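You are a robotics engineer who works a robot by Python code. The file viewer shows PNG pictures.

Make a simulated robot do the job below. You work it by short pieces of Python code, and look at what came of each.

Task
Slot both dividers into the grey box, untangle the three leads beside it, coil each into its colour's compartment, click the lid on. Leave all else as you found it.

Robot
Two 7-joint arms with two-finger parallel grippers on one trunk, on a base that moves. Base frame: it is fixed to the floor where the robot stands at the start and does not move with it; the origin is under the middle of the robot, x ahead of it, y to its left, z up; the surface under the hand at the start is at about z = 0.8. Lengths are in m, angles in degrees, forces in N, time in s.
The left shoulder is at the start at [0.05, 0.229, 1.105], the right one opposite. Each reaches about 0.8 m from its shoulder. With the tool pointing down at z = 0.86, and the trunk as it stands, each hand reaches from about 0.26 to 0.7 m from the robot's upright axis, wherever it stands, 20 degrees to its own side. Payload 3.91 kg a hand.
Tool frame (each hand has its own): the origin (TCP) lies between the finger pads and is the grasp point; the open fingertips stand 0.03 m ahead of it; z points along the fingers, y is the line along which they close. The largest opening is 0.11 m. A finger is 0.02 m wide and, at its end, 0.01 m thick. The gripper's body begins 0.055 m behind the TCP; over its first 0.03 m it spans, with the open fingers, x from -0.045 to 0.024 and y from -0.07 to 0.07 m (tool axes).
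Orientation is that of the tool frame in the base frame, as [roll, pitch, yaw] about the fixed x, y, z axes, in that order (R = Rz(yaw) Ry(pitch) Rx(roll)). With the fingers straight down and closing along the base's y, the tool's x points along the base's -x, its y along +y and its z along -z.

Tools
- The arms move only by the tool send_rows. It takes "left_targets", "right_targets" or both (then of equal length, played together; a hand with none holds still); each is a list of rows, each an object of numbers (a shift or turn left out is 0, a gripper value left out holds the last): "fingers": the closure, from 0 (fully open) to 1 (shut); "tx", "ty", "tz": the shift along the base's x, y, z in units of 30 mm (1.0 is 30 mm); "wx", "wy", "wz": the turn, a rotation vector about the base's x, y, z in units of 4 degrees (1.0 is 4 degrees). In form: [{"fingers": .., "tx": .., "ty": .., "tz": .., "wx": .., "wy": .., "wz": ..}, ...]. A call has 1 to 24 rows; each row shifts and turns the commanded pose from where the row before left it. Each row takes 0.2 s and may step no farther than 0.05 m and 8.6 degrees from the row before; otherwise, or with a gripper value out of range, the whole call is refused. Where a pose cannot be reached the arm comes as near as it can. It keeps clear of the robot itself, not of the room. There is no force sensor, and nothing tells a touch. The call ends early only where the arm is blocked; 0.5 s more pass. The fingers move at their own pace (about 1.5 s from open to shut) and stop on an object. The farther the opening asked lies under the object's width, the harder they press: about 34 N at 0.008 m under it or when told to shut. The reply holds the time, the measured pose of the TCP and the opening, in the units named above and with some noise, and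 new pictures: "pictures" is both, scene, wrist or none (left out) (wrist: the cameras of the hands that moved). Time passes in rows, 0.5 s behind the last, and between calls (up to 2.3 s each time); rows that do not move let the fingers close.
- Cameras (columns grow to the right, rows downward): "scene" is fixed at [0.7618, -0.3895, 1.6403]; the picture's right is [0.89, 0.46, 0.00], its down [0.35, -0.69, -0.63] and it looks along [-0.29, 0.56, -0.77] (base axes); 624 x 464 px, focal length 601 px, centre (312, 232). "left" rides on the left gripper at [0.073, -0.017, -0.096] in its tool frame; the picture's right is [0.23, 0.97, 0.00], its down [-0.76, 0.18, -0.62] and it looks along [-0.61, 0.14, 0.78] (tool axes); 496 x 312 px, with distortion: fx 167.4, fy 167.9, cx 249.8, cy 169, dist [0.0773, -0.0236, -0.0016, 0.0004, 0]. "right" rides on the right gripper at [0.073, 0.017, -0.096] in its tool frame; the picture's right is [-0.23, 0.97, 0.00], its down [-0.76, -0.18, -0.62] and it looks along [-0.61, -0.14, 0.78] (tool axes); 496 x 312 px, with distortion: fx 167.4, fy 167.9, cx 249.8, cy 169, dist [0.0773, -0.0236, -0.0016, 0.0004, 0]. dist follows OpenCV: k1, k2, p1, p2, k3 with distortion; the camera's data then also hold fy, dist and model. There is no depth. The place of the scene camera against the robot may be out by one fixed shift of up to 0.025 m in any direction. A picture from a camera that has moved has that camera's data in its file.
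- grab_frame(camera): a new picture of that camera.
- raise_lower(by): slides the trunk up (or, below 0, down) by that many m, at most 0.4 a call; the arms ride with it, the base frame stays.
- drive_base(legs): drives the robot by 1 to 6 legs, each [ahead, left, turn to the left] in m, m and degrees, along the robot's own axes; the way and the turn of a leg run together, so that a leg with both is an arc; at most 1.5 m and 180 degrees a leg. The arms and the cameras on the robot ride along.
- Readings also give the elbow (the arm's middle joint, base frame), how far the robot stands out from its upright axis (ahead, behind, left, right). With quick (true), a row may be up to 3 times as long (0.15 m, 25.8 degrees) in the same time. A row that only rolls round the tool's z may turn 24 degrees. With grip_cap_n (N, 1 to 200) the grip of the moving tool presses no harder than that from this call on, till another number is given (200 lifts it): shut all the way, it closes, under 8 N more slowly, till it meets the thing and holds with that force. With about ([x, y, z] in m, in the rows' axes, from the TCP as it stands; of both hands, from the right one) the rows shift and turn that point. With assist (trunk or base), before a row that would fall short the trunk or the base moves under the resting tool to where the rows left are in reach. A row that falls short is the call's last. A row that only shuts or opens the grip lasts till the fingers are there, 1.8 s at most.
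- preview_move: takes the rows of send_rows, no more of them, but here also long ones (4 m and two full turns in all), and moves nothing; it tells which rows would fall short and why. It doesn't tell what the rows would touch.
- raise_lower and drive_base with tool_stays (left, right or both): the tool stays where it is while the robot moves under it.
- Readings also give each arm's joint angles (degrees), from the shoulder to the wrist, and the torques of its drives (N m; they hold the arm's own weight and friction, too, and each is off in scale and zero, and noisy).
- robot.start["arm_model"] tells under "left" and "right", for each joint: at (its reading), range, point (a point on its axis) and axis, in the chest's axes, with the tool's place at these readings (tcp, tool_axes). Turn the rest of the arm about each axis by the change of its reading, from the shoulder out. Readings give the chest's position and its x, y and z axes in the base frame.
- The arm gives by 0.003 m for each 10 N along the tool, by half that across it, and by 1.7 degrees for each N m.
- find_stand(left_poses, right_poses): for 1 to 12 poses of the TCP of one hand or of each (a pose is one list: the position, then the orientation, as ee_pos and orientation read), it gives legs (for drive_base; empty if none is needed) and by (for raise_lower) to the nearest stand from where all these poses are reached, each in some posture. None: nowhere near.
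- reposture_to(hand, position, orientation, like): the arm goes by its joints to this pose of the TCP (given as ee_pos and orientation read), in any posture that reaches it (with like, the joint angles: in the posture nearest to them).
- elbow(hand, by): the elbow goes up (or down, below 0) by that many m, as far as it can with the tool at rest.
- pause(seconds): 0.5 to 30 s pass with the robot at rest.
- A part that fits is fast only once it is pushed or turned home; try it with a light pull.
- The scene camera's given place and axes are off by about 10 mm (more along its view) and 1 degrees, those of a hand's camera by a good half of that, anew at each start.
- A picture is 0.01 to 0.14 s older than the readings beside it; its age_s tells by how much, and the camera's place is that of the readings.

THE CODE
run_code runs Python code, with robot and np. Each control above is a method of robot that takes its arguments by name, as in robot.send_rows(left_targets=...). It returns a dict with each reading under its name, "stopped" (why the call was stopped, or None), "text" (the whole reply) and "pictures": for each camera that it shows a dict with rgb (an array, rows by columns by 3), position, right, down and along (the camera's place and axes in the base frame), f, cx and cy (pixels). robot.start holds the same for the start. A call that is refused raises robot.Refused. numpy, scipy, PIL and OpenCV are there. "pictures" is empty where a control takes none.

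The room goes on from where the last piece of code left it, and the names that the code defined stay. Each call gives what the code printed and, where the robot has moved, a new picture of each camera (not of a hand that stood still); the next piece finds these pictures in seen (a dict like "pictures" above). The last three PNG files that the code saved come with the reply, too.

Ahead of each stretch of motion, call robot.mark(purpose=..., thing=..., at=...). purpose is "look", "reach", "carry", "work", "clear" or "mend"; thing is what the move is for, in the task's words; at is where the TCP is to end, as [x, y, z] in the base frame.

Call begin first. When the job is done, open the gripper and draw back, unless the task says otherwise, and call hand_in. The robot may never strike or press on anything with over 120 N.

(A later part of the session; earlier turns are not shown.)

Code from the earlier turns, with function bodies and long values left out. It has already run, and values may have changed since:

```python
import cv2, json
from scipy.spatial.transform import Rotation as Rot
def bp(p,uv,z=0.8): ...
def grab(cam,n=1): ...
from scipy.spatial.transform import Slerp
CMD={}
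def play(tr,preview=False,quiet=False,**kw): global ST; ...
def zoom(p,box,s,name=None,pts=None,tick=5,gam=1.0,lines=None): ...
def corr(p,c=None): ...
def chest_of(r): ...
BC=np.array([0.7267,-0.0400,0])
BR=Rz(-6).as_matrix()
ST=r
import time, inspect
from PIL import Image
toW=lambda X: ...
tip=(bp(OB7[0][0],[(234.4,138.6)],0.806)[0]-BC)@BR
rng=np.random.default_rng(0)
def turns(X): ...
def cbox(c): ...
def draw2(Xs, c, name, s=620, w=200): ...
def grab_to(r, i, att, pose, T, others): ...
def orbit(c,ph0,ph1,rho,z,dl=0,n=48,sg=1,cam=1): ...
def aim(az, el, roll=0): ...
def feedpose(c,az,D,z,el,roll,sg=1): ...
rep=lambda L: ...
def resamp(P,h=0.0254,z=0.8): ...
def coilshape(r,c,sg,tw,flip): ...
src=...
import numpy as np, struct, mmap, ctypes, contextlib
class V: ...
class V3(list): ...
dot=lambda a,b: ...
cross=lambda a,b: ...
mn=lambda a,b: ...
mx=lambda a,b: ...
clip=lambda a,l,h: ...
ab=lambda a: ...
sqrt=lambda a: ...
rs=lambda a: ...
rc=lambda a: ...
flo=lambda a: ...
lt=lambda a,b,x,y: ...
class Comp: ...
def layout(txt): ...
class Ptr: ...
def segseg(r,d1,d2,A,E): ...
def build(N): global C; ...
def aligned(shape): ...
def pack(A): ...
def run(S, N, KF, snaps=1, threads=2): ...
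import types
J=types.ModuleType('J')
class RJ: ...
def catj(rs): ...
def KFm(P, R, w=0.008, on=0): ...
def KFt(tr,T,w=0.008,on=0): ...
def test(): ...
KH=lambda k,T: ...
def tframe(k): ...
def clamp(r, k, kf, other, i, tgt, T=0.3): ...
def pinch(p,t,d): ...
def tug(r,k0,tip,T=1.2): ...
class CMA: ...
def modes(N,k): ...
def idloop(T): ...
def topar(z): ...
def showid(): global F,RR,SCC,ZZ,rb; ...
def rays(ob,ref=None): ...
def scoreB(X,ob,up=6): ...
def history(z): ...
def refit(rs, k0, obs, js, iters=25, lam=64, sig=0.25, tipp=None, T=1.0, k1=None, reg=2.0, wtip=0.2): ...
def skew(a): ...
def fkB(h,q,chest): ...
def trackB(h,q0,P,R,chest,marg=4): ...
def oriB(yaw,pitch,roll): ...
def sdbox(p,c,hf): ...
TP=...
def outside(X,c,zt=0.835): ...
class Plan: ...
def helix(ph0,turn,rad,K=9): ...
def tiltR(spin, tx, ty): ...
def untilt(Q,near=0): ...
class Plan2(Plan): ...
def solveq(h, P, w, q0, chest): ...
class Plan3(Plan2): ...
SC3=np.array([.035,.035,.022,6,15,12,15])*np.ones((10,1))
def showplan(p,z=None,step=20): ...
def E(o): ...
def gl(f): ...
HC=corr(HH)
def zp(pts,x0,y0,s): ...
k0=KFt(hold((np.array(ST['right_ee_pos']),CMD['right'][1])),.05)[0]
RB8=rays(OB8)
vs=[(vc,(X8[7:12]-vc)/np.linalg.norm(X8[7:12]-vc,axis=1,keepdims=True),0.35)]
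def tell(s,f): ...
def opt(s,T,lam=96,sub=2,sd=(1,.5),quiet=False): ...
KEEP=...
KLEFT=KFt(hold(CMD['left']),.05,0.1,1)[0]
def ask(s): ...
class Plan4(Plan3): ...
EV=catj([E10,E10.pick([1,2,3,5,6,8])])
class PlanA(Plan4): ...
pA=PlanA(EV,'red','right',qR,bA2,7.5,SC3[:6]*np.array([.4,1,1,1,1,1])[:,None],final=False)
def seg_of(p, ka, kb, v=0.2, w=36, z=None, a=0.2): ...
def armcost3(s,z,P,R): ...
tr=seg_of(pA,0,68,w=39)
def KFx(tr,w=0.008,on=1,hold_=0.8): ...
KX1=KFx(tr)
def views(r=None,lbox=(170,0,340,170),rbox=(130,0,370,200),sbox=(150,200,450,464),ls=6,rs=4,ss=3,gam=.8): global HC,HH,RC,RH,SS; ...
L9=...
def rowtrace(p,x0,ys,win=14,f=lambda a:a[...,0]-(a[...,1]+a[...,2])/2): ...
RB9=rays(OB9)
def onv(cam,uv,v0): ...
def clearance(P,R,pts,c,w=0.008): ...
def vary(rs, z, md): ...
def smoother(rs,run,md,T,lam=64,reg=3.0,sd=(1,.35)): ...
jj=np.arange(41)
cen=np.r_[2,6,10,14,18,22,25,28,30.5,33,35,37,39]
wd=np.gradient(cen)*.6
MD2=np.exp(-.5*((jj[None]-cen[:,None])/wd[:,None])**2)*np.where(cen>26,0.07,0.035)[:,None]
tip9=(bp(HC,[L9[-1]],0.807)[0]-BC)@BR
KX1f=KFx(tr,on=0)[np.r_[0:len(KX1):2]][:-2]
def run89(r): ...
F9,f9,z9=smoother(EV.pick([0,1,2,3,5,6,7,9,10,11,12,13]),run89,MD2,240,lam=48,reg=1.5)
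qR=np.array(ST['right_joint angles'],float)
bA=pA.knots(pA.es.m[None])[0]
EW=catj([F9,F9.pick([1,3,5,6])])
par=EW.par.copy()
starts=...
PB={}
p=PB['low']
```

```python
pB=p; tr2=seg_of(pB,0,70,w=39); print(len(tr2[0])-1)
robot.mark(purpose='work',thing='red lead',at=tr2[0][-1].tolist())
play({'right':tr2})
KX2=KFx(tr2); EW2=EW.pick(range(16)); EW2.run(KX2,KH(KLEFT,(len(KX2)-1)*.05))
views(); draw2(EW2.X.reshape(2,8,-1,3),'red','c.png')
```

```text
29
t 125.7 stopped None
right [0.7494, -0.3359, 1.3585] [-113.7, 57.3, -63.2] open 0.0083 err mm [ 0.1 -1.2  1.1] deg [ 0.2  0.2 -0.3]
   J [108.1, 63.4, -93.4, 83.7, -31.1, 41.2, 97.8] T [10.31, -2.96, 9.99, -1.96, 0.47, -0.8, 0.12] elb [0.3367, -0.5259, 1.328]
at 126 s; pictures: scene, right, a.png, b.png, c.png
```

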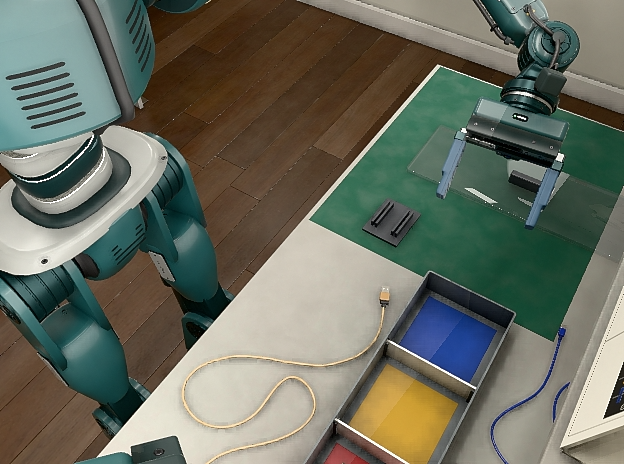

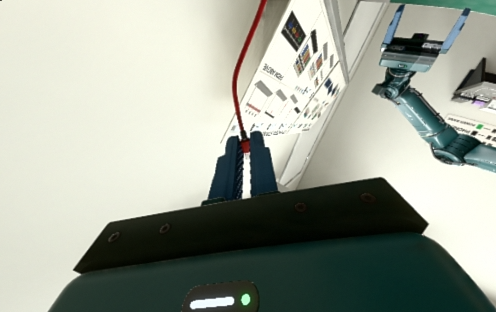

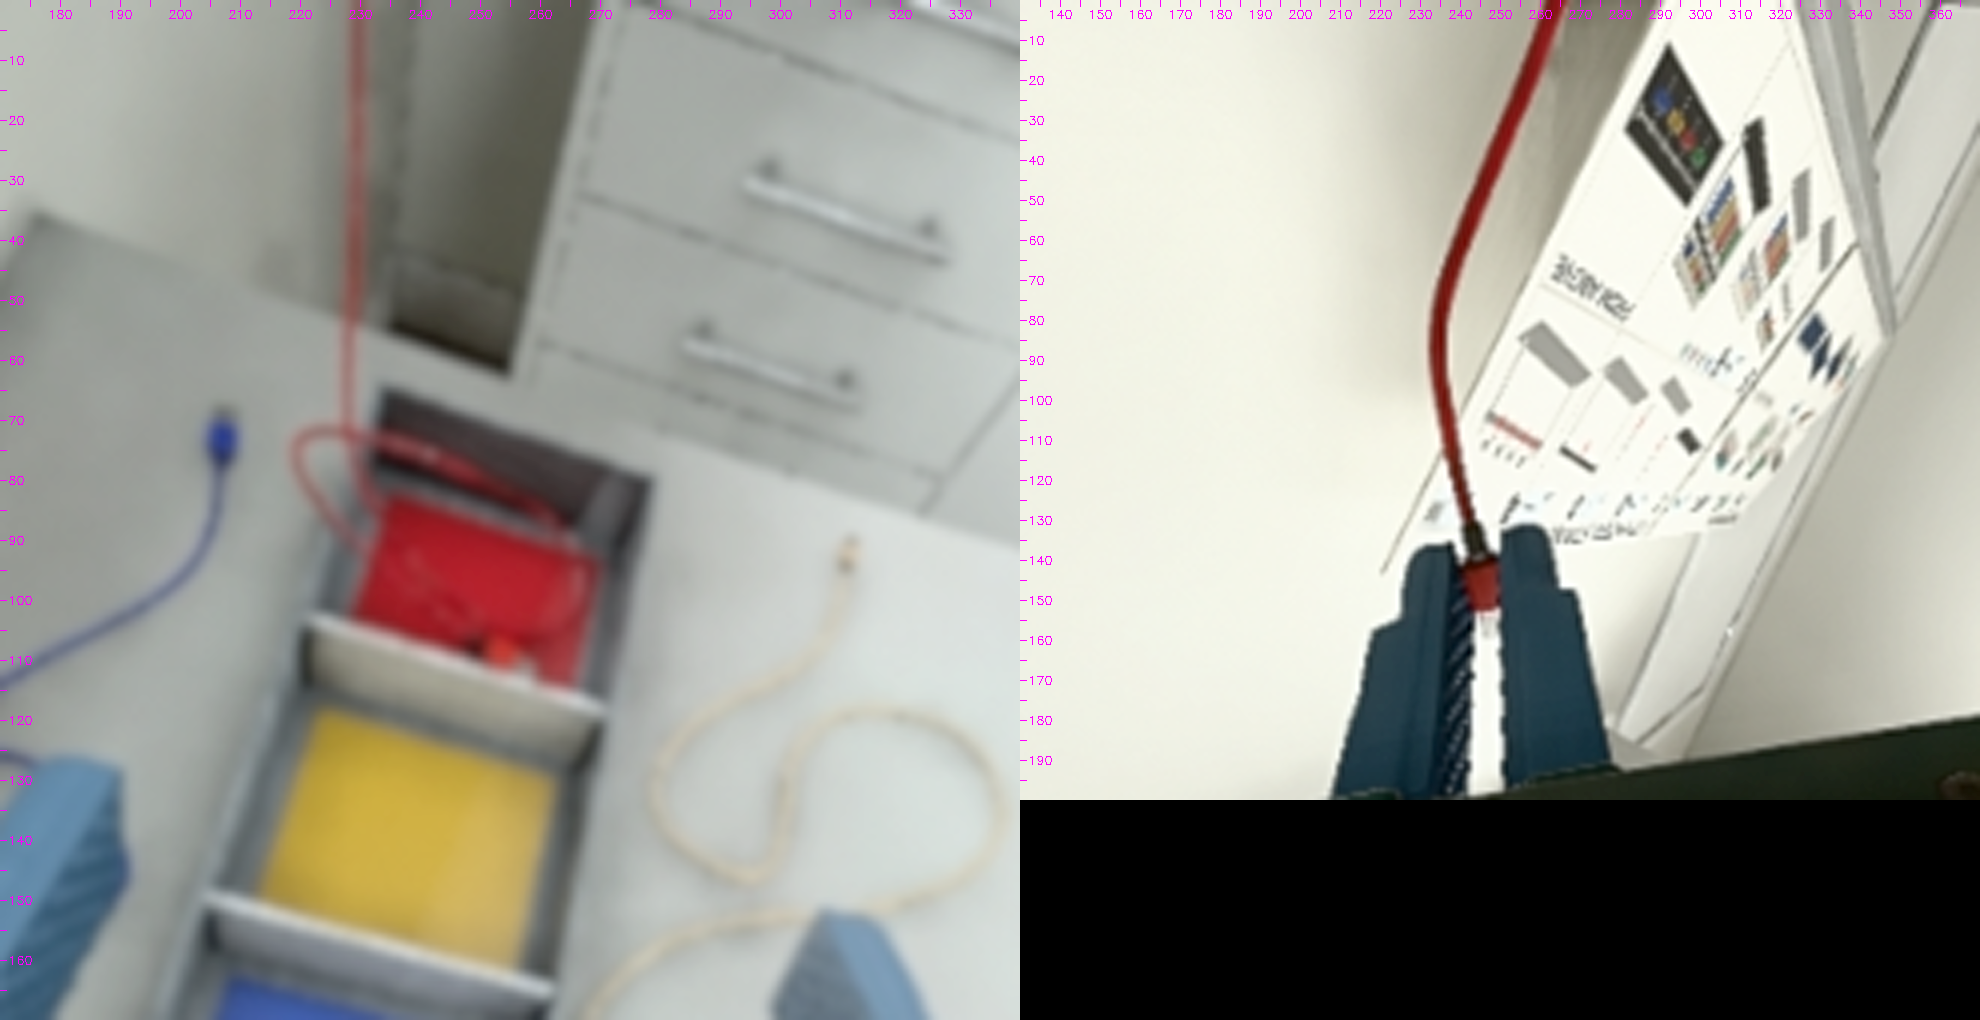

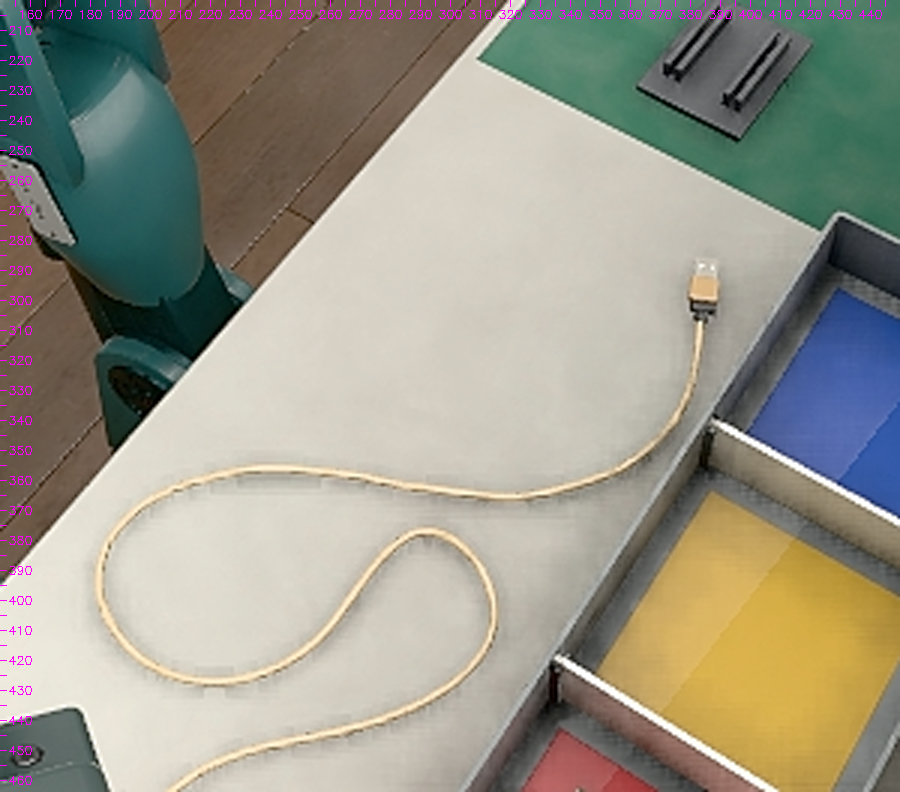

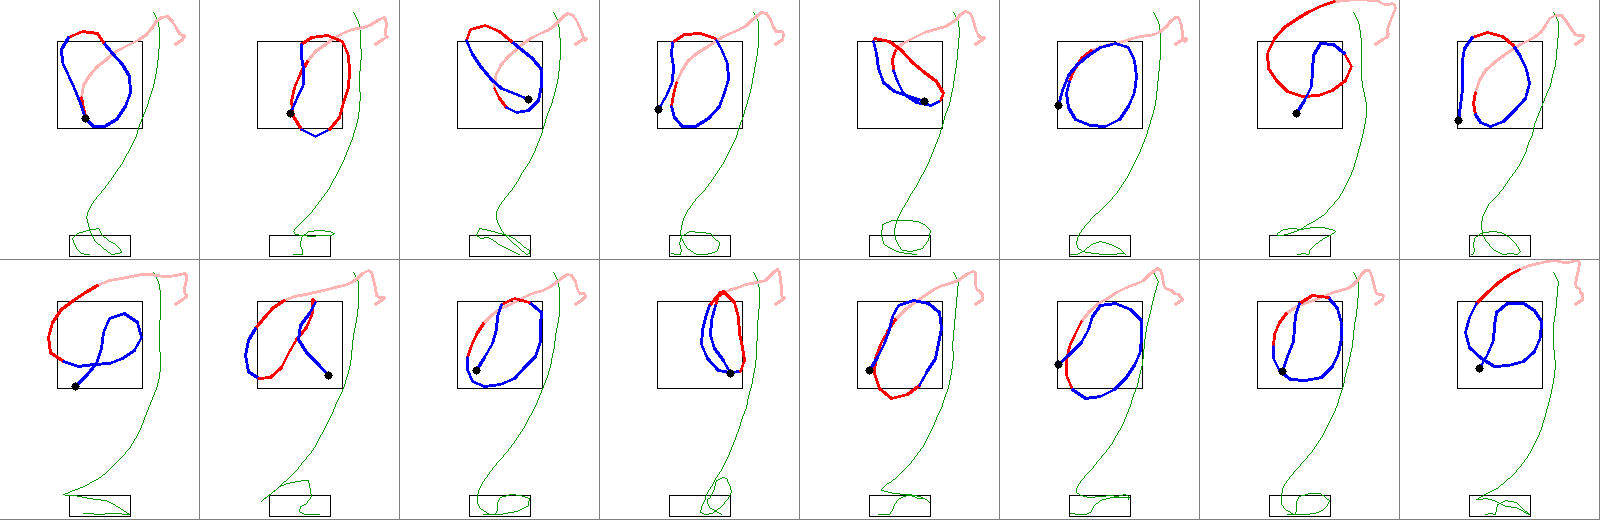

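```python
HH=grab('left',12); HC=corr(HH)
def enh(p,box,s,name,sig=2.0,k=2.0):
    a=p['rgb'].astype('f4'); a=a+k*(a-cv2.GaussianBlur(a,(0,0),sig)); q=dict(p); q['rgb']=np.clip(a,0,255).astype(np.uint8); return zoom(q,box,s,name,gam=.8)
im=enh(HH,(205,50,295,130),12,None)
g=HH['rgb'].astype('f4'); g=g[...,1]+g[...,2]; g=np.log(g+20); g=g-cv2.GaussianBlur(g,(0,0),2.5); q=dict(HH); q['rgb']=np.repeat(np.clip(128+g*500,0,255).astype(np.uint8)[...,None],3,2)
Image.fromarray(np.hstack([im,zoom(q,(205,50,295,130),12)])[:,:1990]).save('a.png')
```

```text
at 126 s; pictures: a.png
```

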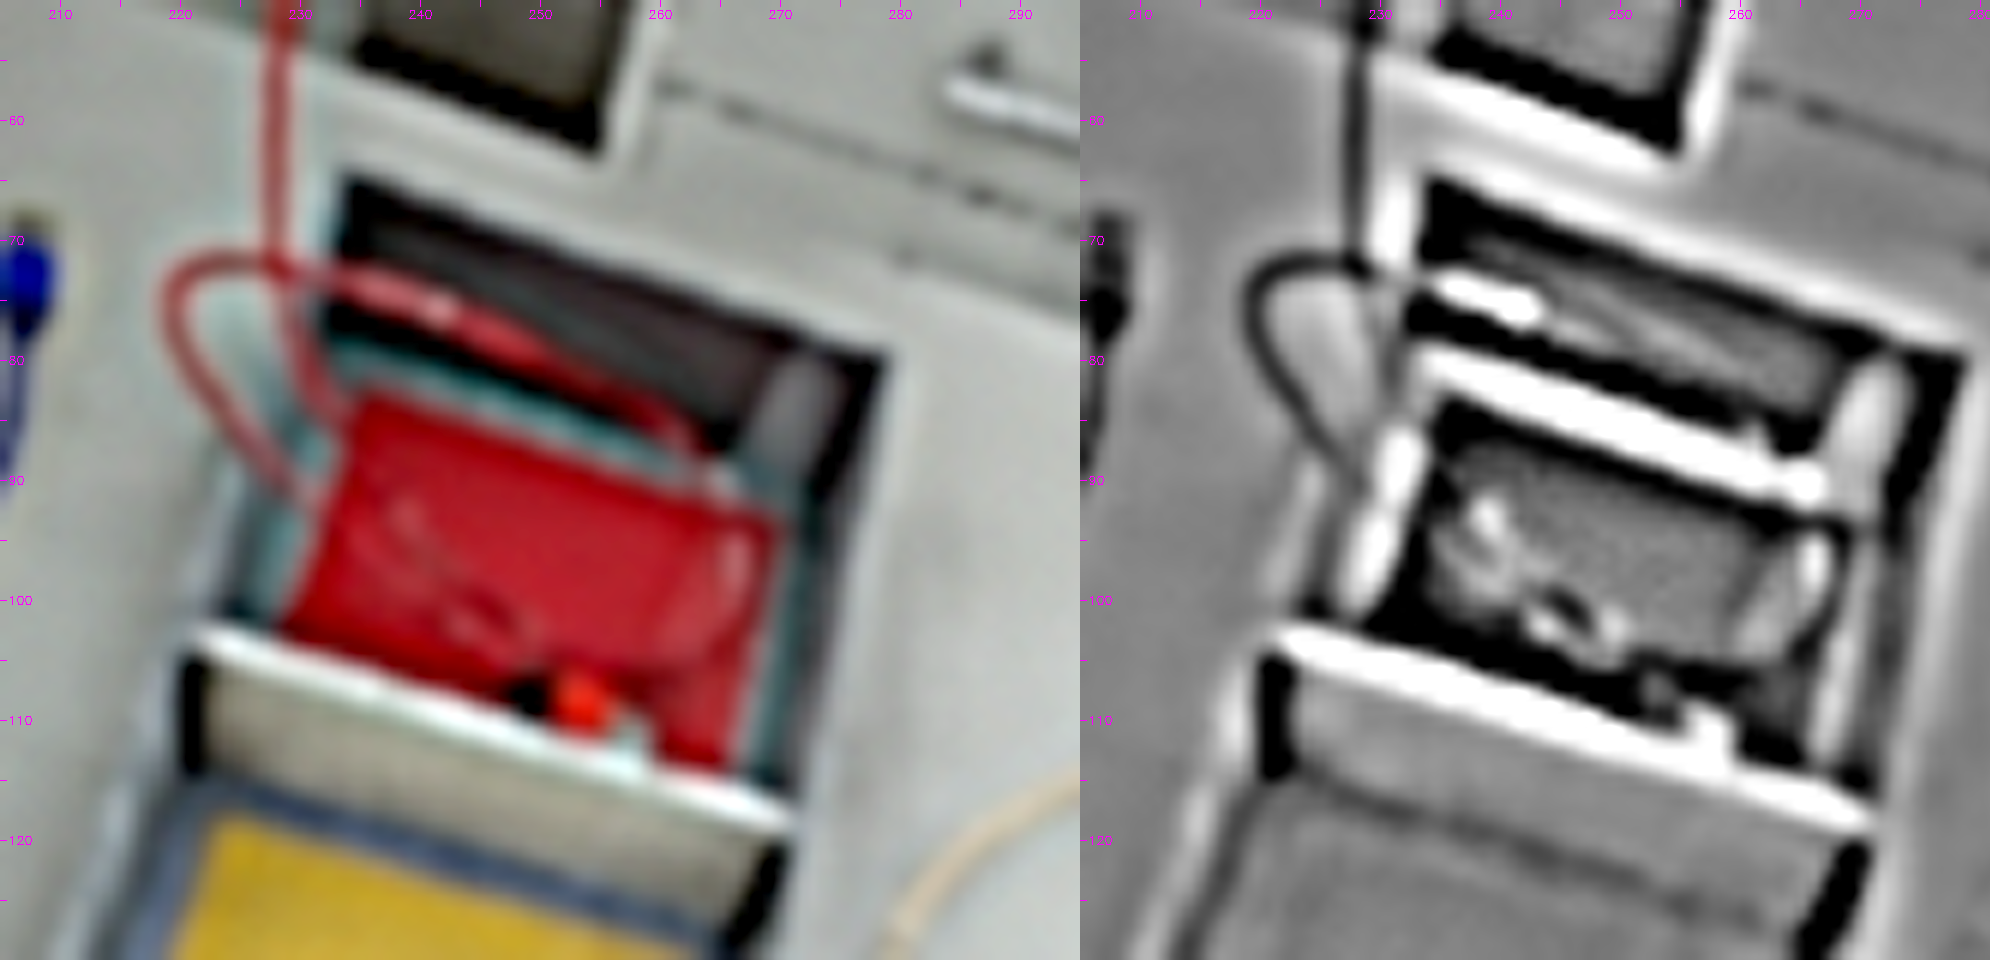

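```python
L10=[(229.7,0),(229.3,25),(228.3,50),(228,68),(229.5,78),(233,85.5),(238.5,93),(243,98.5),(249,103),(256,105.5),(262,104.5),(266,99),(266,94),(262,86.5),(255,82),(246,77.5),(236,73.7),(226,71.8),(221,72.5),(219.5,75.5),(221,80.5),(226,87.5),(231,92.5),(237,97.5),(244,102),(249,107.5),(257.5,112)]
R10=zp([(1555,5),(1500,140),(1455,250),(1438,330),(1445,410)],130-255,0,4)
OB10=[(HC,L10),(RC,R10)]; RB10=rays(OB10); RB10[0]=RB10[0][:2]+(0.5,); RB10[1]=RB10[1][:2]+(0.15,)
def scoreD(X,o,up=3,end=True):
    # ordered match (from the top down to the tail), rms in mm
    cam,D,dep=o; X=toW(X); f=np.linspace(0,1,up,endpoint=False)[:,None]; Xd=np.concatenate([(X[:,:-1,None]*(1-f)+X[:,1:,None]*f).reshape(len(X),-1,3),X[:,-1:]],1)
    r=Xd-cam; r/=np.linalg.norm(r,axis=-1,keepdims=True); e=np.maximum(0,2-2*(r@D.T))*dep**2; A=e[:,:,0]
    for k in range(1,len(D)): A=np.minimum.accumulate(A,1)+e[:,:,k]
    return np.sqrt((A[:,-1] if end else A.min(1))/len(D))*1000
def back(X,o,j0):
    cam,D,dep=o; u=np.linspace(0,len(D)-1,len(D)*4); Dd=np.c_[[np.interp(u,np.arange(len(D)),D[:,k]) for k in range(3)]].T; Dd/=np.linalg.norm(Dd,axis=1,keepdims=True)
    r=toW(X[:,j0:])-cam; r/=np.linalg.norm(r,axis=-1,keepdims=True); return np.sqrt(np.maximum(0,2-2*(r@Dd.T).max(2)).mean(1))*dep*1000
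print(scoreD(EW2.X,RB10[0]).round(),back(EW2.X,RB10[0],20).round())
src=src.replace("sc=mn(1,g.mu*fn*rs(dot(ft,ft)+1e-20))","sc=mn(1,(g.mu+p.off)*fn*rs(dot(ft,ft)+1e-20))"); J=types.ModuleType('J'); exec(src,J.__dict__)
def vary(rs,z,md):
    par=rs.par.copy(); ky=par[:,1]/par[:,0]; par[:,0]=np.minimum(3e-3,par[:,0]*np.exp(.1*z[:,0])); par[:,1]=par[:,0]*ky*np.exp(.2*z[:,1]); par[:,2]*=np.exp(.2*z[:,2]); par[:,3]=np.minimum(2,par[:,3]*np.exp(.2*z[:,3])); par[:,4]=np.clip(par[:,4]*np.exp(.25*z[:,4]),.2,1.6)
    dm=(1-rs.g('damp'))/J.DT; ms=rs.g('mus')/rs.g('mu'); rs.setpar(par); rs.g('damp')[:]=1-J.DT*np.clip(dm*np.exp(.4*z[:,5]),1,25); rs.g('mus')[:]*=ms
    rs.n('off')[:,-3:]=np.clip(rs.n('off')[:,-3:]+.2*z[:,6:7],0,1.5); rs.n('rf')[:,rs.N-1]*=np.exp(.5*z[:,7]); z=z[:,8:]
    k=len(md); d=np.stack([z[:,:k]@md,z[:,k:2*k]@md,z[:,2*k:3*k]@md*.5],-1); rs.n('O0')[:,:rs.N-1]+=d; rs.n('Oi')[:,:rs.N-1]+=d; return rs
def smoother(rs,run,md,T,lam=64,reg=3.0,sd=(1,.35),z0=None):
    M=len(rs.S); n=8+3*len(md); Es=[CMA(np.zeros(n) if z0 is None else z0[m],1,lam) for m in range(M)]; best=[(1e9,)]*M; t0=time.time()
    while time.time()-t0<T:
        for e in Es: e.sig*=np.interp(time.time()-t0,[0,T],sd)/e.sd.mean()
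        z=np.vstack([e.ask() for e in Es]); r=vary(rs.pick(np.repeat(range(M),lam)),z,md); sc,wt=run(r); f=np.nan_to_num(sc@wt/wt.sum()+reg*(z**2).mean(1),nan=999).reshape(M,lam)
        for m in range(M):
            tell(Es[m],f[m]); j=f[m].argmin()
            if f[m,j]<best[m][0]: best[m]=(f[m,j],sc[m*lam+j],r.pick([m*lam+j]),z[m*lam+j])
    print('iterations',Es[0].it)
    for b in best: r=b[2]; print(round(b[0],1),b[1].round(),(r.par[0]*[1000,1,1,1,1,1,1]).round(3),'damp %.1f plugmu %.2f roll %.1f'%((1-r.g('damp')[0])/J.DT,r.n('off')[0,-1],b[3][7]))
    return catj([b[2] for b in best]),np.array([b[0] for b in best]),np.array([b[3] for b in best])
KX1r=KFx(tr,on=0,hold_=.5); KX2r=KFx(tr2,on=0,hold_=.5)
def run810(r):
    dm=r.g('damp').copy(); r.g('damp')[:]=1-8*J.DT; r.run(KH(k0,.6)); r.g('damp')[:]=dm; tp=lambda t:1000*np.linalg.norm(r.X[:,-1]-t,axis=1); sc=[scoreB(r.X,RB8+vs),tp(tip)]
    r.run(KX1r); sc+=[scoreB(r.X,[o]) for o in RB9]+[tp(tip9)]
    r.run(KX2r); sc+=[scoreD(r.X,RB10[0]),back(r.X,RB10[0],20),scoreB(r.X,RB10[1:]),tp(tip9)]
    return np.array(sc).T,np.array([1.5,.15,1.2,.8,1,.2,2,1.5,.5,.3])
base10=EV.pick([0,1,2,3,5,6,7,9,10,11,12,13]); sel=[0,1,3,5,6,7,8,10]; z0=np.c_[z9[:,:5],np.tile([.5,1,.5],(12,1)),z9[:,5:]]
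F10,f10,z10=smoother(base10.pick(sel),run810,MD2,420,lam=48,reg=1.5,sd=(.8,.25),z0=z0[sel]); draw2(F10.X[None],'red','c.png')
```

```text
[32. 24. 31. 20. 15. 17. 26. 28. 26. 19. 14. 22. 17. 17.  9. 20.] [16. 20. 13. 17. 14. 16. 21. 20. 15. 14. 13. 19. 18. 21.  8. 13.]
iterations 135
8.2 [ 5. 16.  4.  4.  4. 21.  7.  5.  7. 28.] [1.585 0.049 0.503 1.862 0.586 0.    0.   ] damp 2.5 plugmu 0.00 roll -0.9
7.7 [ 6.  8.  4.  5.  6. 20.  7.  6.  6. 10.] [1.505 0.044 0.274 0.912 0.85  0.08  0.   ] damp 2.9 plugmu 0.00 roll 2.2
6.7 [ 4.  3.  5.  6.  5. 13.  5.  5.  6.  4.] [1.912 0.051 0.44  0.939 0.865 0.12  0.   ] damp 3.9 plugmu 0.00 roll 1.1
6.2 [ 4.  7.  2.  5.  5. 11.  5.  5.  9. 11.] [1.51  0.051 0.446 0.936 0.689 0.    0.   ] damp 3.7 plugmu 0.02 roll 0.1
6.9 [ 5.  2.  3.  5.  6. 12.  6.  6.  6.  6.] [1.658 0.044 0.304 0.888 0.888 0.08  0.   ] damp 4.5 plugmu 0.10 roll 1.8
7.7 [ 5. 14.  3.  3.  5. 17.  7.  6.  8. 17.] [1.745 0.056 0.534 1.302 0.891 0.    1.   ] damp 3.8 plugmu 0.18 roll 1.0
7.7 [ 5.  8.  3.  3.  6. 14.  6.  6.  7.  8.] [1.634 0.048 0.408 1.035 0.678 0.08  0.   ] damp 2.9 plugmu 0.00 roll 0.8
7.0 [4. 4. 4. 6. 5. 7. 6. 5. 7. 8.] [1.93  0.048 0.542 0.969 0.555 0.12  0.   ] damp 4.0 plugmu 0.00 roll 1.1
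at 126 s; pictures: c.png
```

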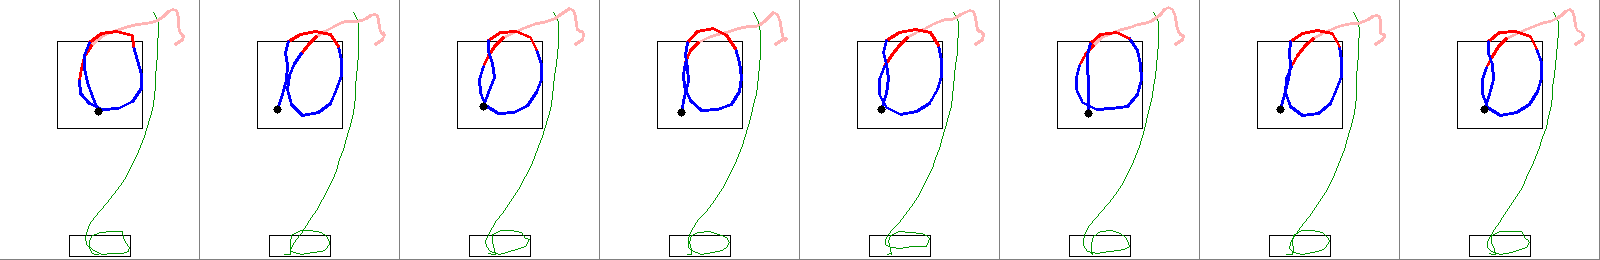

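```python
def speedcost(s,P,R):
    v=np.linalg.norm(np.diff(P[:,::4],axis=1),axis=2)/0.2; Rr=R[:,::4]; w=np.degrees(np.arccos(np.clip(((Rr[:,1:]*Rr[:,:-1]).sum((2,3))-1)/2,-1,1)))/0.2; s.vw=(v.max(),w.max())
    e=np.maximum(0,v/0.235-1)+np.maximum(0,w/40-1); return 3*e.mean(1)+0.5*e.max(1)
_a4=Plan4.armcost
def a4(s,z,P,R): return _a4(s,z,P,R)+speedcost(s,P,R)
Plan4.armcost=a4
def spread(F,n,s=0.7,kf=None):
    r=F.pick(np.arange(n)%len(F.S)); z=rng.standard_normal((n,8+3*len(MD2)))*s; z[:,8:]*=.4; z[:len(F.S)]=0; vary(r,z,MD2); r.g('mus')[:]=r.g('mu')*rng.uniform(.6,1.1,n); r.run(KH(kf,.8)); return r
CHS=chest_of(ST); qR=np.array(ST['right_joint angles'],float); EC=spread(F10,24,kf=KX2[-1]); print(scoreD(EC.X,RB10[0]).round())
fin=[[0.06,0.10,0.94,-112,65,0,140],[0.03,-0.08,0.94,-125,100,-40,145],[-0.02,-0.04,0.885,-124,120,-55,150],[0.015,-0.03,0.845,-126,125,-58,150]]
starts={'a':np.array([[0.04,-0.25,1.26,-98,-33,45,115],[-0.17,-0.2,1.2,-100,-35,60,125],[-0.22,0.0,1.1,-110,-10,45,140],[-0.08,0.13,1.02,-115,30,20,140]]+fin),
 'b':np.array([[-0.08,-0.22,1.3,-98,-33,55,115],[-0.23,-0.05,1.24,-100,-35,65,135],[-0.17,0.14,1.15,-110,-10,45,150],[-0.02,0.15,1.02,-115,35,20,150]]+fin)}
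PC={}
for nm,b in starts.items():
    p=Plan4(EC,'red','right',qR,b,11,SC3[2:]); p.sched=[(2,22),(3,17),(4,13),(7,0)]; p.keep=KEEP; p.other=KLEFT; p.wi=1.2; p.wt=0.3; p.wtab=.15; print(nm); p.opt(130,sd=(1,.7)); p.opt(130,sd=(.7,.5)); PC[nm]=p
```

```text
[7. 7. 6. 6. 6. 7. 6. 6. 7. 7. 7. 6. 7. 8. 7. 6. 9. 7. 6. 6. 6. 7. 7. 6.]
a
it 56 med 2.70 | mean: 1.87 arm 0.54 [11  3  6  4  5  1  2  9  6  0  6  0  3  5  8  0] [2.1 2.3 2.3 2.3 2.2 1.7 2.3 2.1 2.4 2.3]
it 111 med 2.36 | mean: 1.69 arm 0.54 [ 9  4 14  0  6  0  1  0  5 16 16  0  6  0  0  0] [2.2 2.2 1.4 2.2 2.2 2.5 2.3 2.2 2.2 1.7]
b
it 61 med 2.91 | mean: 1.80 arm 0.57 [ 3  3  7  0  5  2  0  2  3  6  3  2  7  2 12  0] [2.2 2.2 2.3 2.3 2.1 2.5 2.3 2.  2.2 2.2]
it 119 med 2.02 | mean: 1.60 arm 0.50 [ 6  6  3  2  5  0  0  0  2 16  1  0  3  7  0  2] [2.2 2.3 2.4 2.2 2.3 2.5 2.3 2.3 2.4 1.7]
at 126 s; pictures: none, as the robot has not moved
```

```python
for nm in PC:
    p=PC[nm]; p.cost(p.es.m[None]); print(p.vw); showplan(p,step=22); draw2(p.S[[1,3,5,7,8],0][:,:10],'red',nm+'.png',w=190)
```

```text
(np.float64(0.2118951627683305), np.float64(35.83899541607925))
0 [ 0.054 -0.149  1.359] [77. 47. 62.] [108.  63. -93.  84. -31.  41.  98.]
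22 [ 0.023 -0.187  1.29 ] [57. 35. 62.] [ 111.   68. -105.   83.  -22.   52.  110.]
44 [-0.056 -0.163  1.191] [30. 27. 72.] [  99.   79. -109.   98.   -9.   49.  122.]
66 [-0.149 -0.038  1.138] [ 3. 22. 79.] [  81.   78. -105.  123.    3.   29.  132.]
88 [-0.127  0.068  1.089] [-19.  17.  80.] [  73.   56. -102.  116.   15.   17.  143.]
110 [0.069 0.092 1.02 ] [-49.  43.  71.] [ 65.  30. -94.  72.  32.  19. 140.]
132 [0.106 0.092 0.947] [-63.  48.  50.] [ 65.  22. -98.  61.  55.   6. 123.]
154 [ 0.085 -0.085  0.909] [-71.  40.  26.] [  76.   38. -116.   72.   65.   -7.  125.]
176 [ 0.066 -0.075  0.899] [-96.  20.   8.] [  85.   27. -123.   68.   90.  -35.  136.]
198 [-0.005  0.022  0.883] [-105.   -1.    0.] [  82.   12. -120.   62.   99.  -59.  148.]
220 [-0.025 -0.035  0.844] [-108.    1.   -9.] [  76.   17. -117.   67.   82.  -63.  158.]
clear 0.004 at 220 lim [0. 0. 0. 0. 0. 0. 0.]
(np.float64(0.21263792656823144), np.float64(30.634934993657108))
0 [ 0.054 -0.149  1.359] [77. 47. 62.] [108.  63. -93.  84. -31.  41.  98.]
22 [-0.004 -0.173  1.363] [73. 29. 69.] [114.  68. -99.  81. -20.  61. 105.]
44 [-0.083 -0.203  1.276] [52. 21. 71.] [ 108.   83. -101.   95.  -19.   65.  122.]
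66 [-0.124 -0.099  1.183] [22. 27. 71.] [  92.   86. -102.  120.  -17.   34.  136.]
88 [-0.08   0.066  1.099] [-4. 31. 65.] [  84.   53. -107.  118.   -0.   -3.  140.]
110 [0.046 0.194 1.026] [-20.  41.  47.] [  82.   16. -109.   82.   14.  -18.  142.]
132 [0.075 0.114 1.003] [-50.  43.  22.] [  86.   17. -112.   82.   37.  -37.  144.]
154 [ 0.067 -0.091  0.959] [-72.  36.   3.] [  90.   36. -121.   86.   51.  -39.  143.]
176 [ 0.056 -0.117  0.92 ] [-85.  21.  -8.] [  89.   28. -125.   75.   72.  -49.  140.]
198 [ 0.008 -0.034  0.883] [-100.    3.  -10.] [  86.   12. -129.   63.   97.  -58.  147.]
220 [-0.028 -0.028  0.853] [-117.   -6.   -7.] [  84.   10. -135.   61.  111.  -57.  157.]
clear 0.009 at 194 lim [0. 0. 0. 0. 0. 0. 0.]
at 126 s; pictures: a.png, b.png
```

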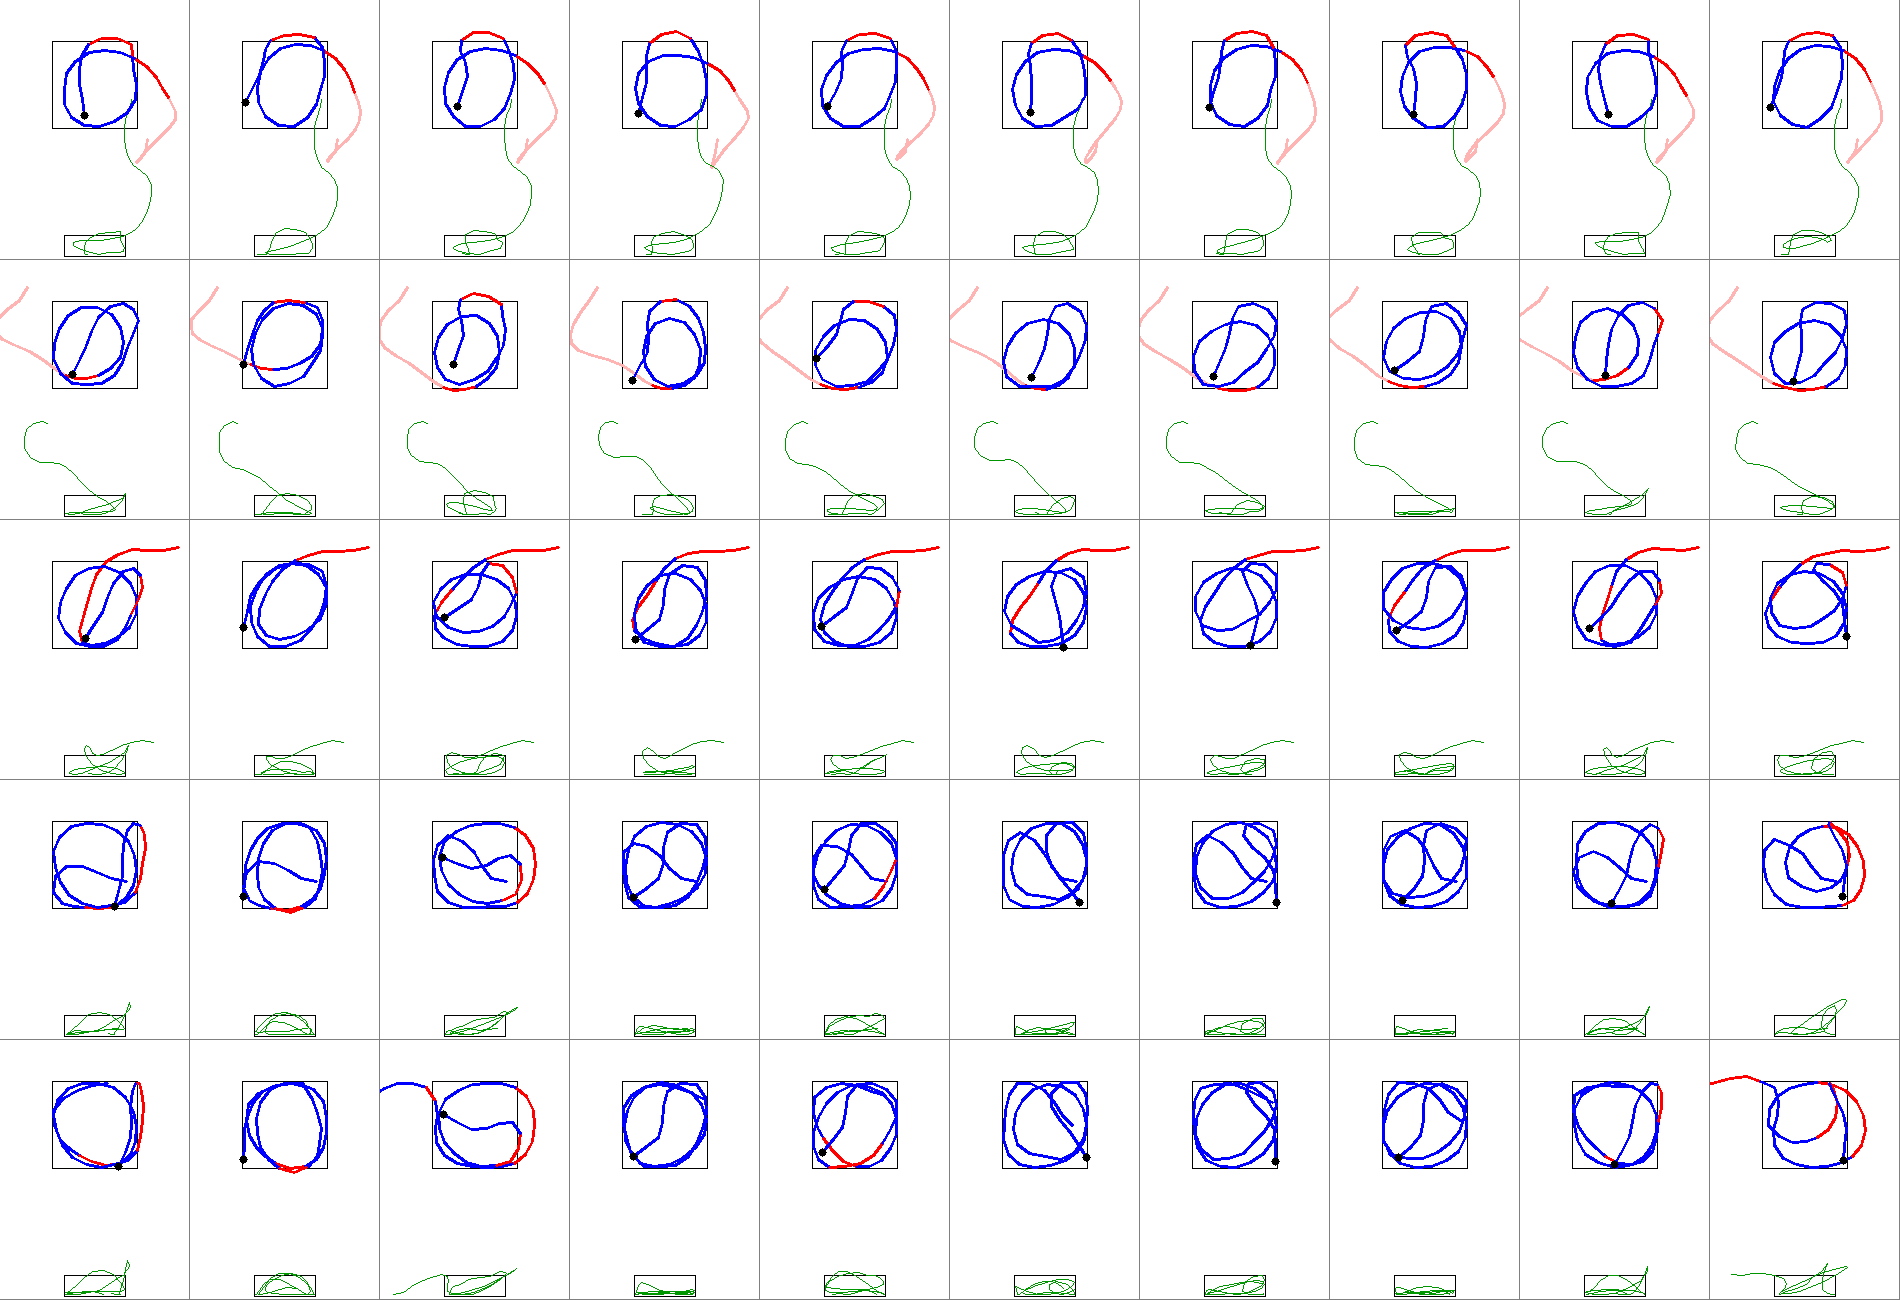

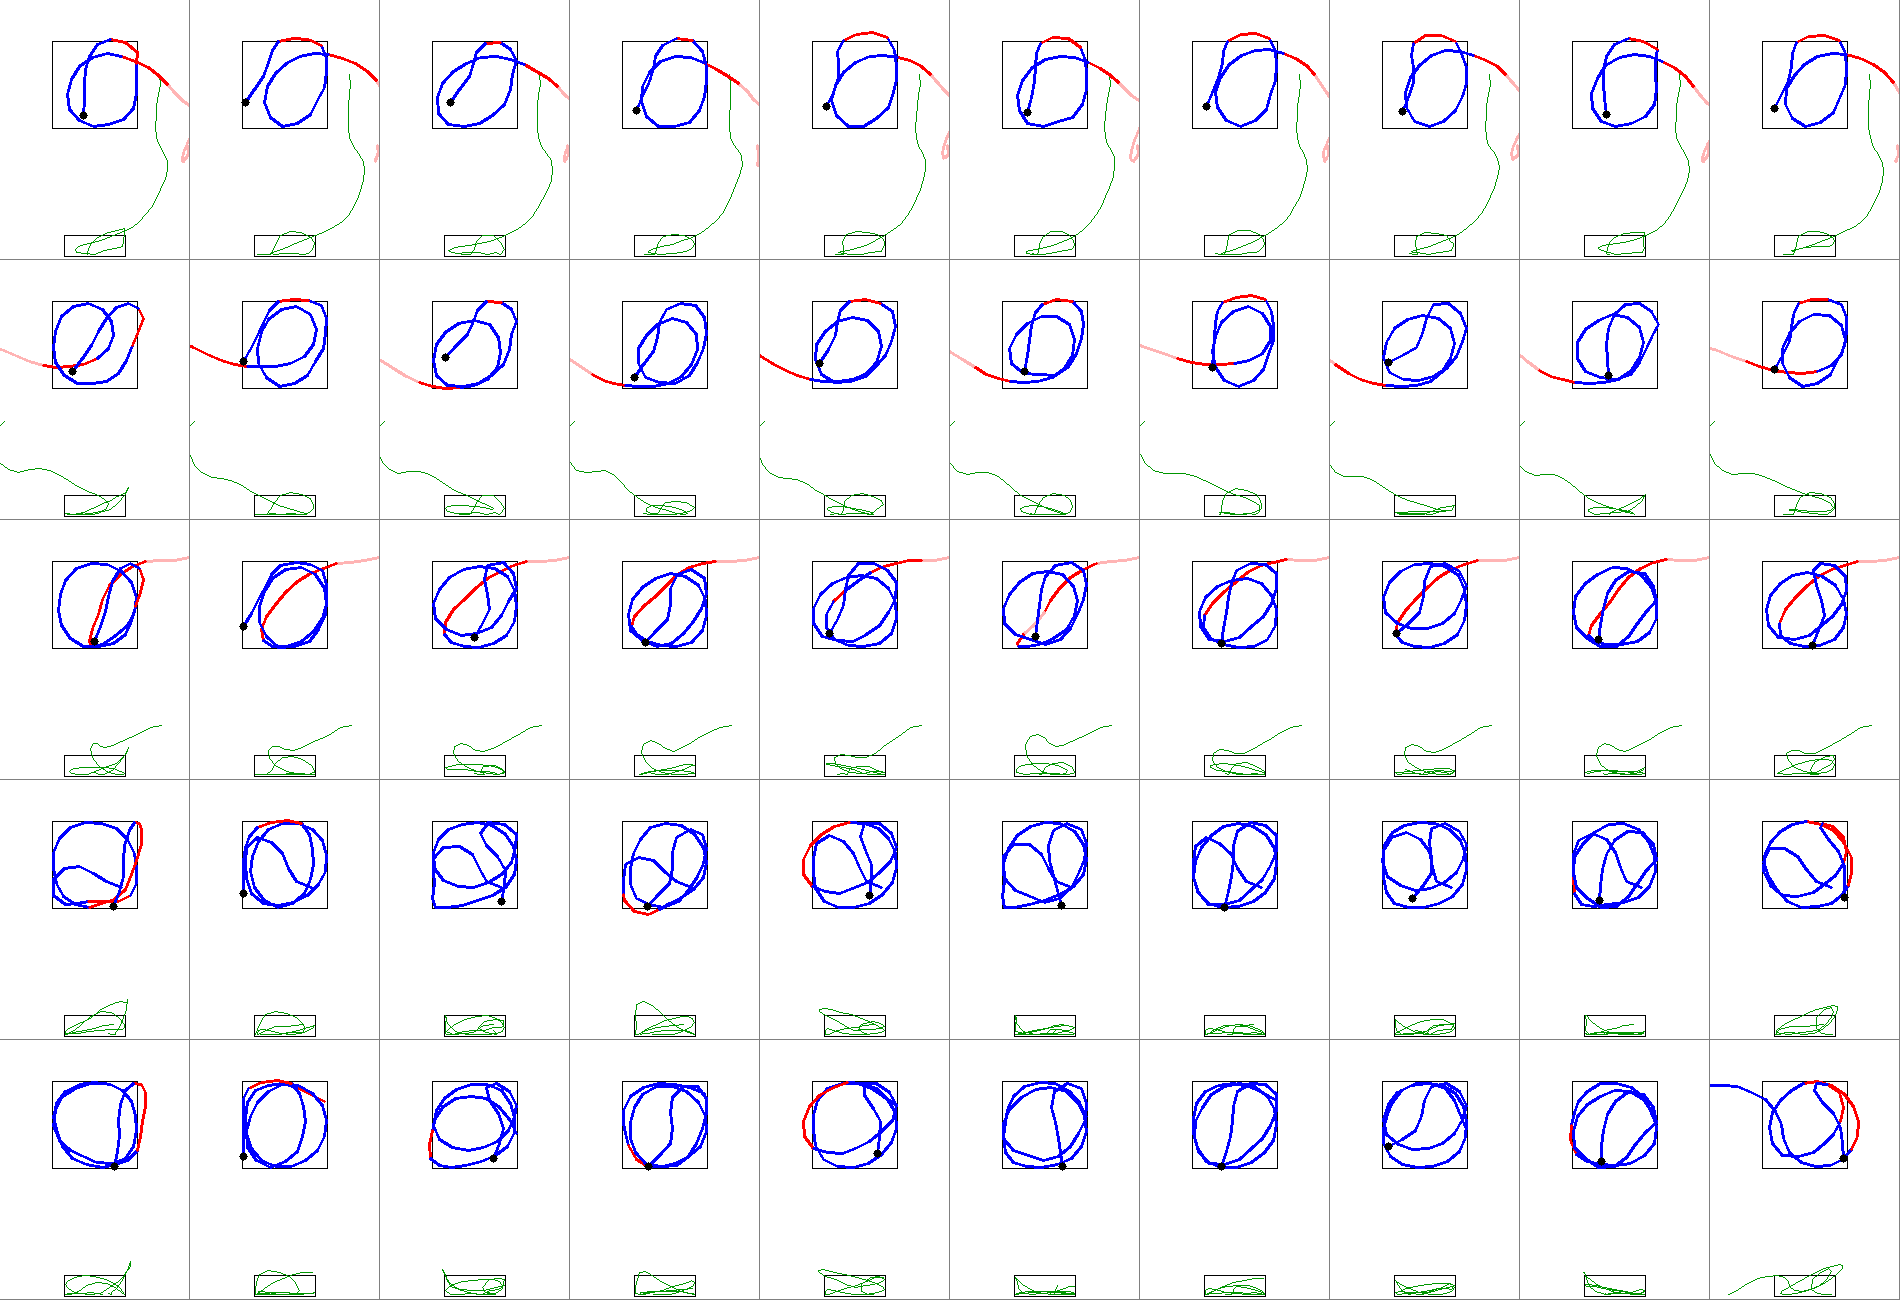

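```python
def seg_t(p,ka,kb,z=None,ramp=3):
    P,R=p.poses((p.es.m if z is None else z)[None]); P=P[0]; Q=Rot.from_matrix(R[0]); h=p.h
    a=ramp if ka>0 else 0; b=ramp if kb<p.n else 0; n=int(np.ceil((kb-ka)/4+(a+b)/2)); w=np.ones(n)
    if a: w[:a]=(np.arange(a)+.5)/a
    if b: w[-b:]=(np.arange(b)[::-1]+.5)/b
    u=np.clip(ka+np.r_[0,np.cumsum(w)]/w.sum()*(kb-ka),0,p.n); i=np.arange(len(P)); P=np.c_[[np.interp(u,i,P[:,k]) for k in range(3)]].T; Q=Slerp(i,Q)(u)
    fade=np.clip(1-np.arange(n+1)/min(n,12),0,1)[:,None]; P+=fade*(CMD[h][0]-P[0]); Q=Rot.from_rotvec(fade*(CMD[h][1]*Q[0].inv()).as_rotvec())*Q
    return P,Q,np.full(n+1,CMD[h][2])
p=PC['b']; p.opt(200,sd=(.55,.4),sub=3); showplan(p,step=22)
for nm in PC: print(nm,end=' '); play({'right':seg_t(PC[nm],0,220)},preview=True)
```

```text
it 180 med 1.73 | mean: 1.66 arm 0.52 [ 8  2  0  0  7  2  9  0  2  3 13  2  0  3  0  0] [2.2 2.4 2.3 2.3 2.3 2.5 2.1 2.3 2.4 2.4]
0 [ 0.054 -0.149  1.359] [77. 47. 62.] [108.  63. -93.  84. -31.  41.  98.]
22 [-0.031 -0.18   1.344] [67. 34. 72.] [ 113.   76. -100.   92.  -17.   53.  105.]
44 [-0.116 -0.202  1.263] [38. 32. 69.] [102.  94. -96. 108. -21.  54. 129.]
66 [-0.129 -0.091  1.176] [18. 26. 71.] [ 85.  86. -95. 121. -19.  34. 142.]
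88 [-0.085  0.111  1.065] [-4. 20. 68.] [  82.   44. -109.  109.   10.    5.  135.]
110 [0.053 0.196 1.026] [-30.  44.  46.] [  79.   16. -106.   80.   14.  -20.  147.]
132 [0.068 0.126 1.003] [-36.  47.  30.] [  81.   20. -108.   84.   23.  -32.  140.]
154 [ 0.085 -0.074  0.964] [-60.  43.  -4.] [  87.   31. -119.   84.   37.  -47.  141.]
176 [ 0.062 -0.114  0.929] [-85.  21. -18.] [  91.   21. -130.   71.   72.  -56.  143.]
198 [ 0.02  -0.039  0.887] [-101.    4.  -12.] [  88.    9. -135.   60.  101.  -58.  147.]
220 [-0.017 -0.04   0.847] [-113.   -4.  -12.] [  83.    8. -135.   57.  105.  -60.  154.]
clear 0.003 at 220 lim [0. 0. 0. 0. 0. 0. 0.]
a 55 rows: every row is in reach
b 55 rows: every row is in reach
at 126 s; pictures: scene
```

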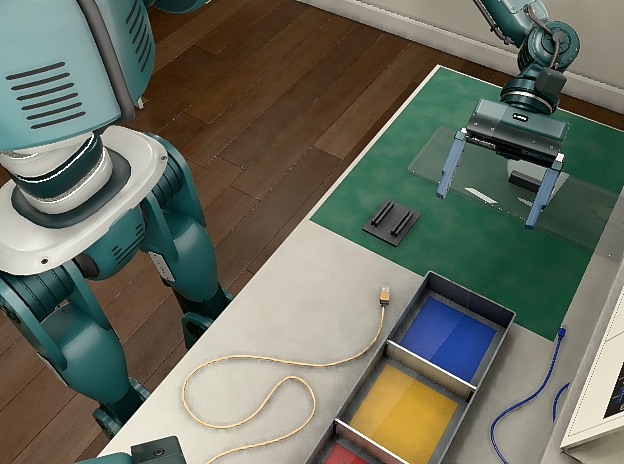

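```python
pC=PC['b']; tr3=seg_t(pC,0,88); print(len(tr3[0])-1)
robot.mark(purpose='work',thing='red lead',at=tr3[0][-1].tolist())
play({'right':tr3})
KX3=KFx(tr3); EC3=EC.pick(range(24)); EC3.run(KX3,KH(KLEFT,(len(KX3)-1)*.05))
views(); draw2(EC3.X.reshape(3,8,-1,3),'red','c.png')
```

```text
24
t 131.0 stopped None
right [0.6383, -0.061, 1.0674] [109.7, 17.3, 163.8] open 0.0083 err mm [-0.9  0.1  2.8] deg [-0.  -0.2 -0.3]
   J [80.9, 44.1, -107.9, 109.2, 1.6, 4.9, 143.6] T [10.37, -0.32, 8.37, 0.79, -0.16, 0.58, 0.07] elb [0.4293, -0.4648, 1.2378]
at 131 s; pictures: scene, right, a.png, b.png, c.png
```

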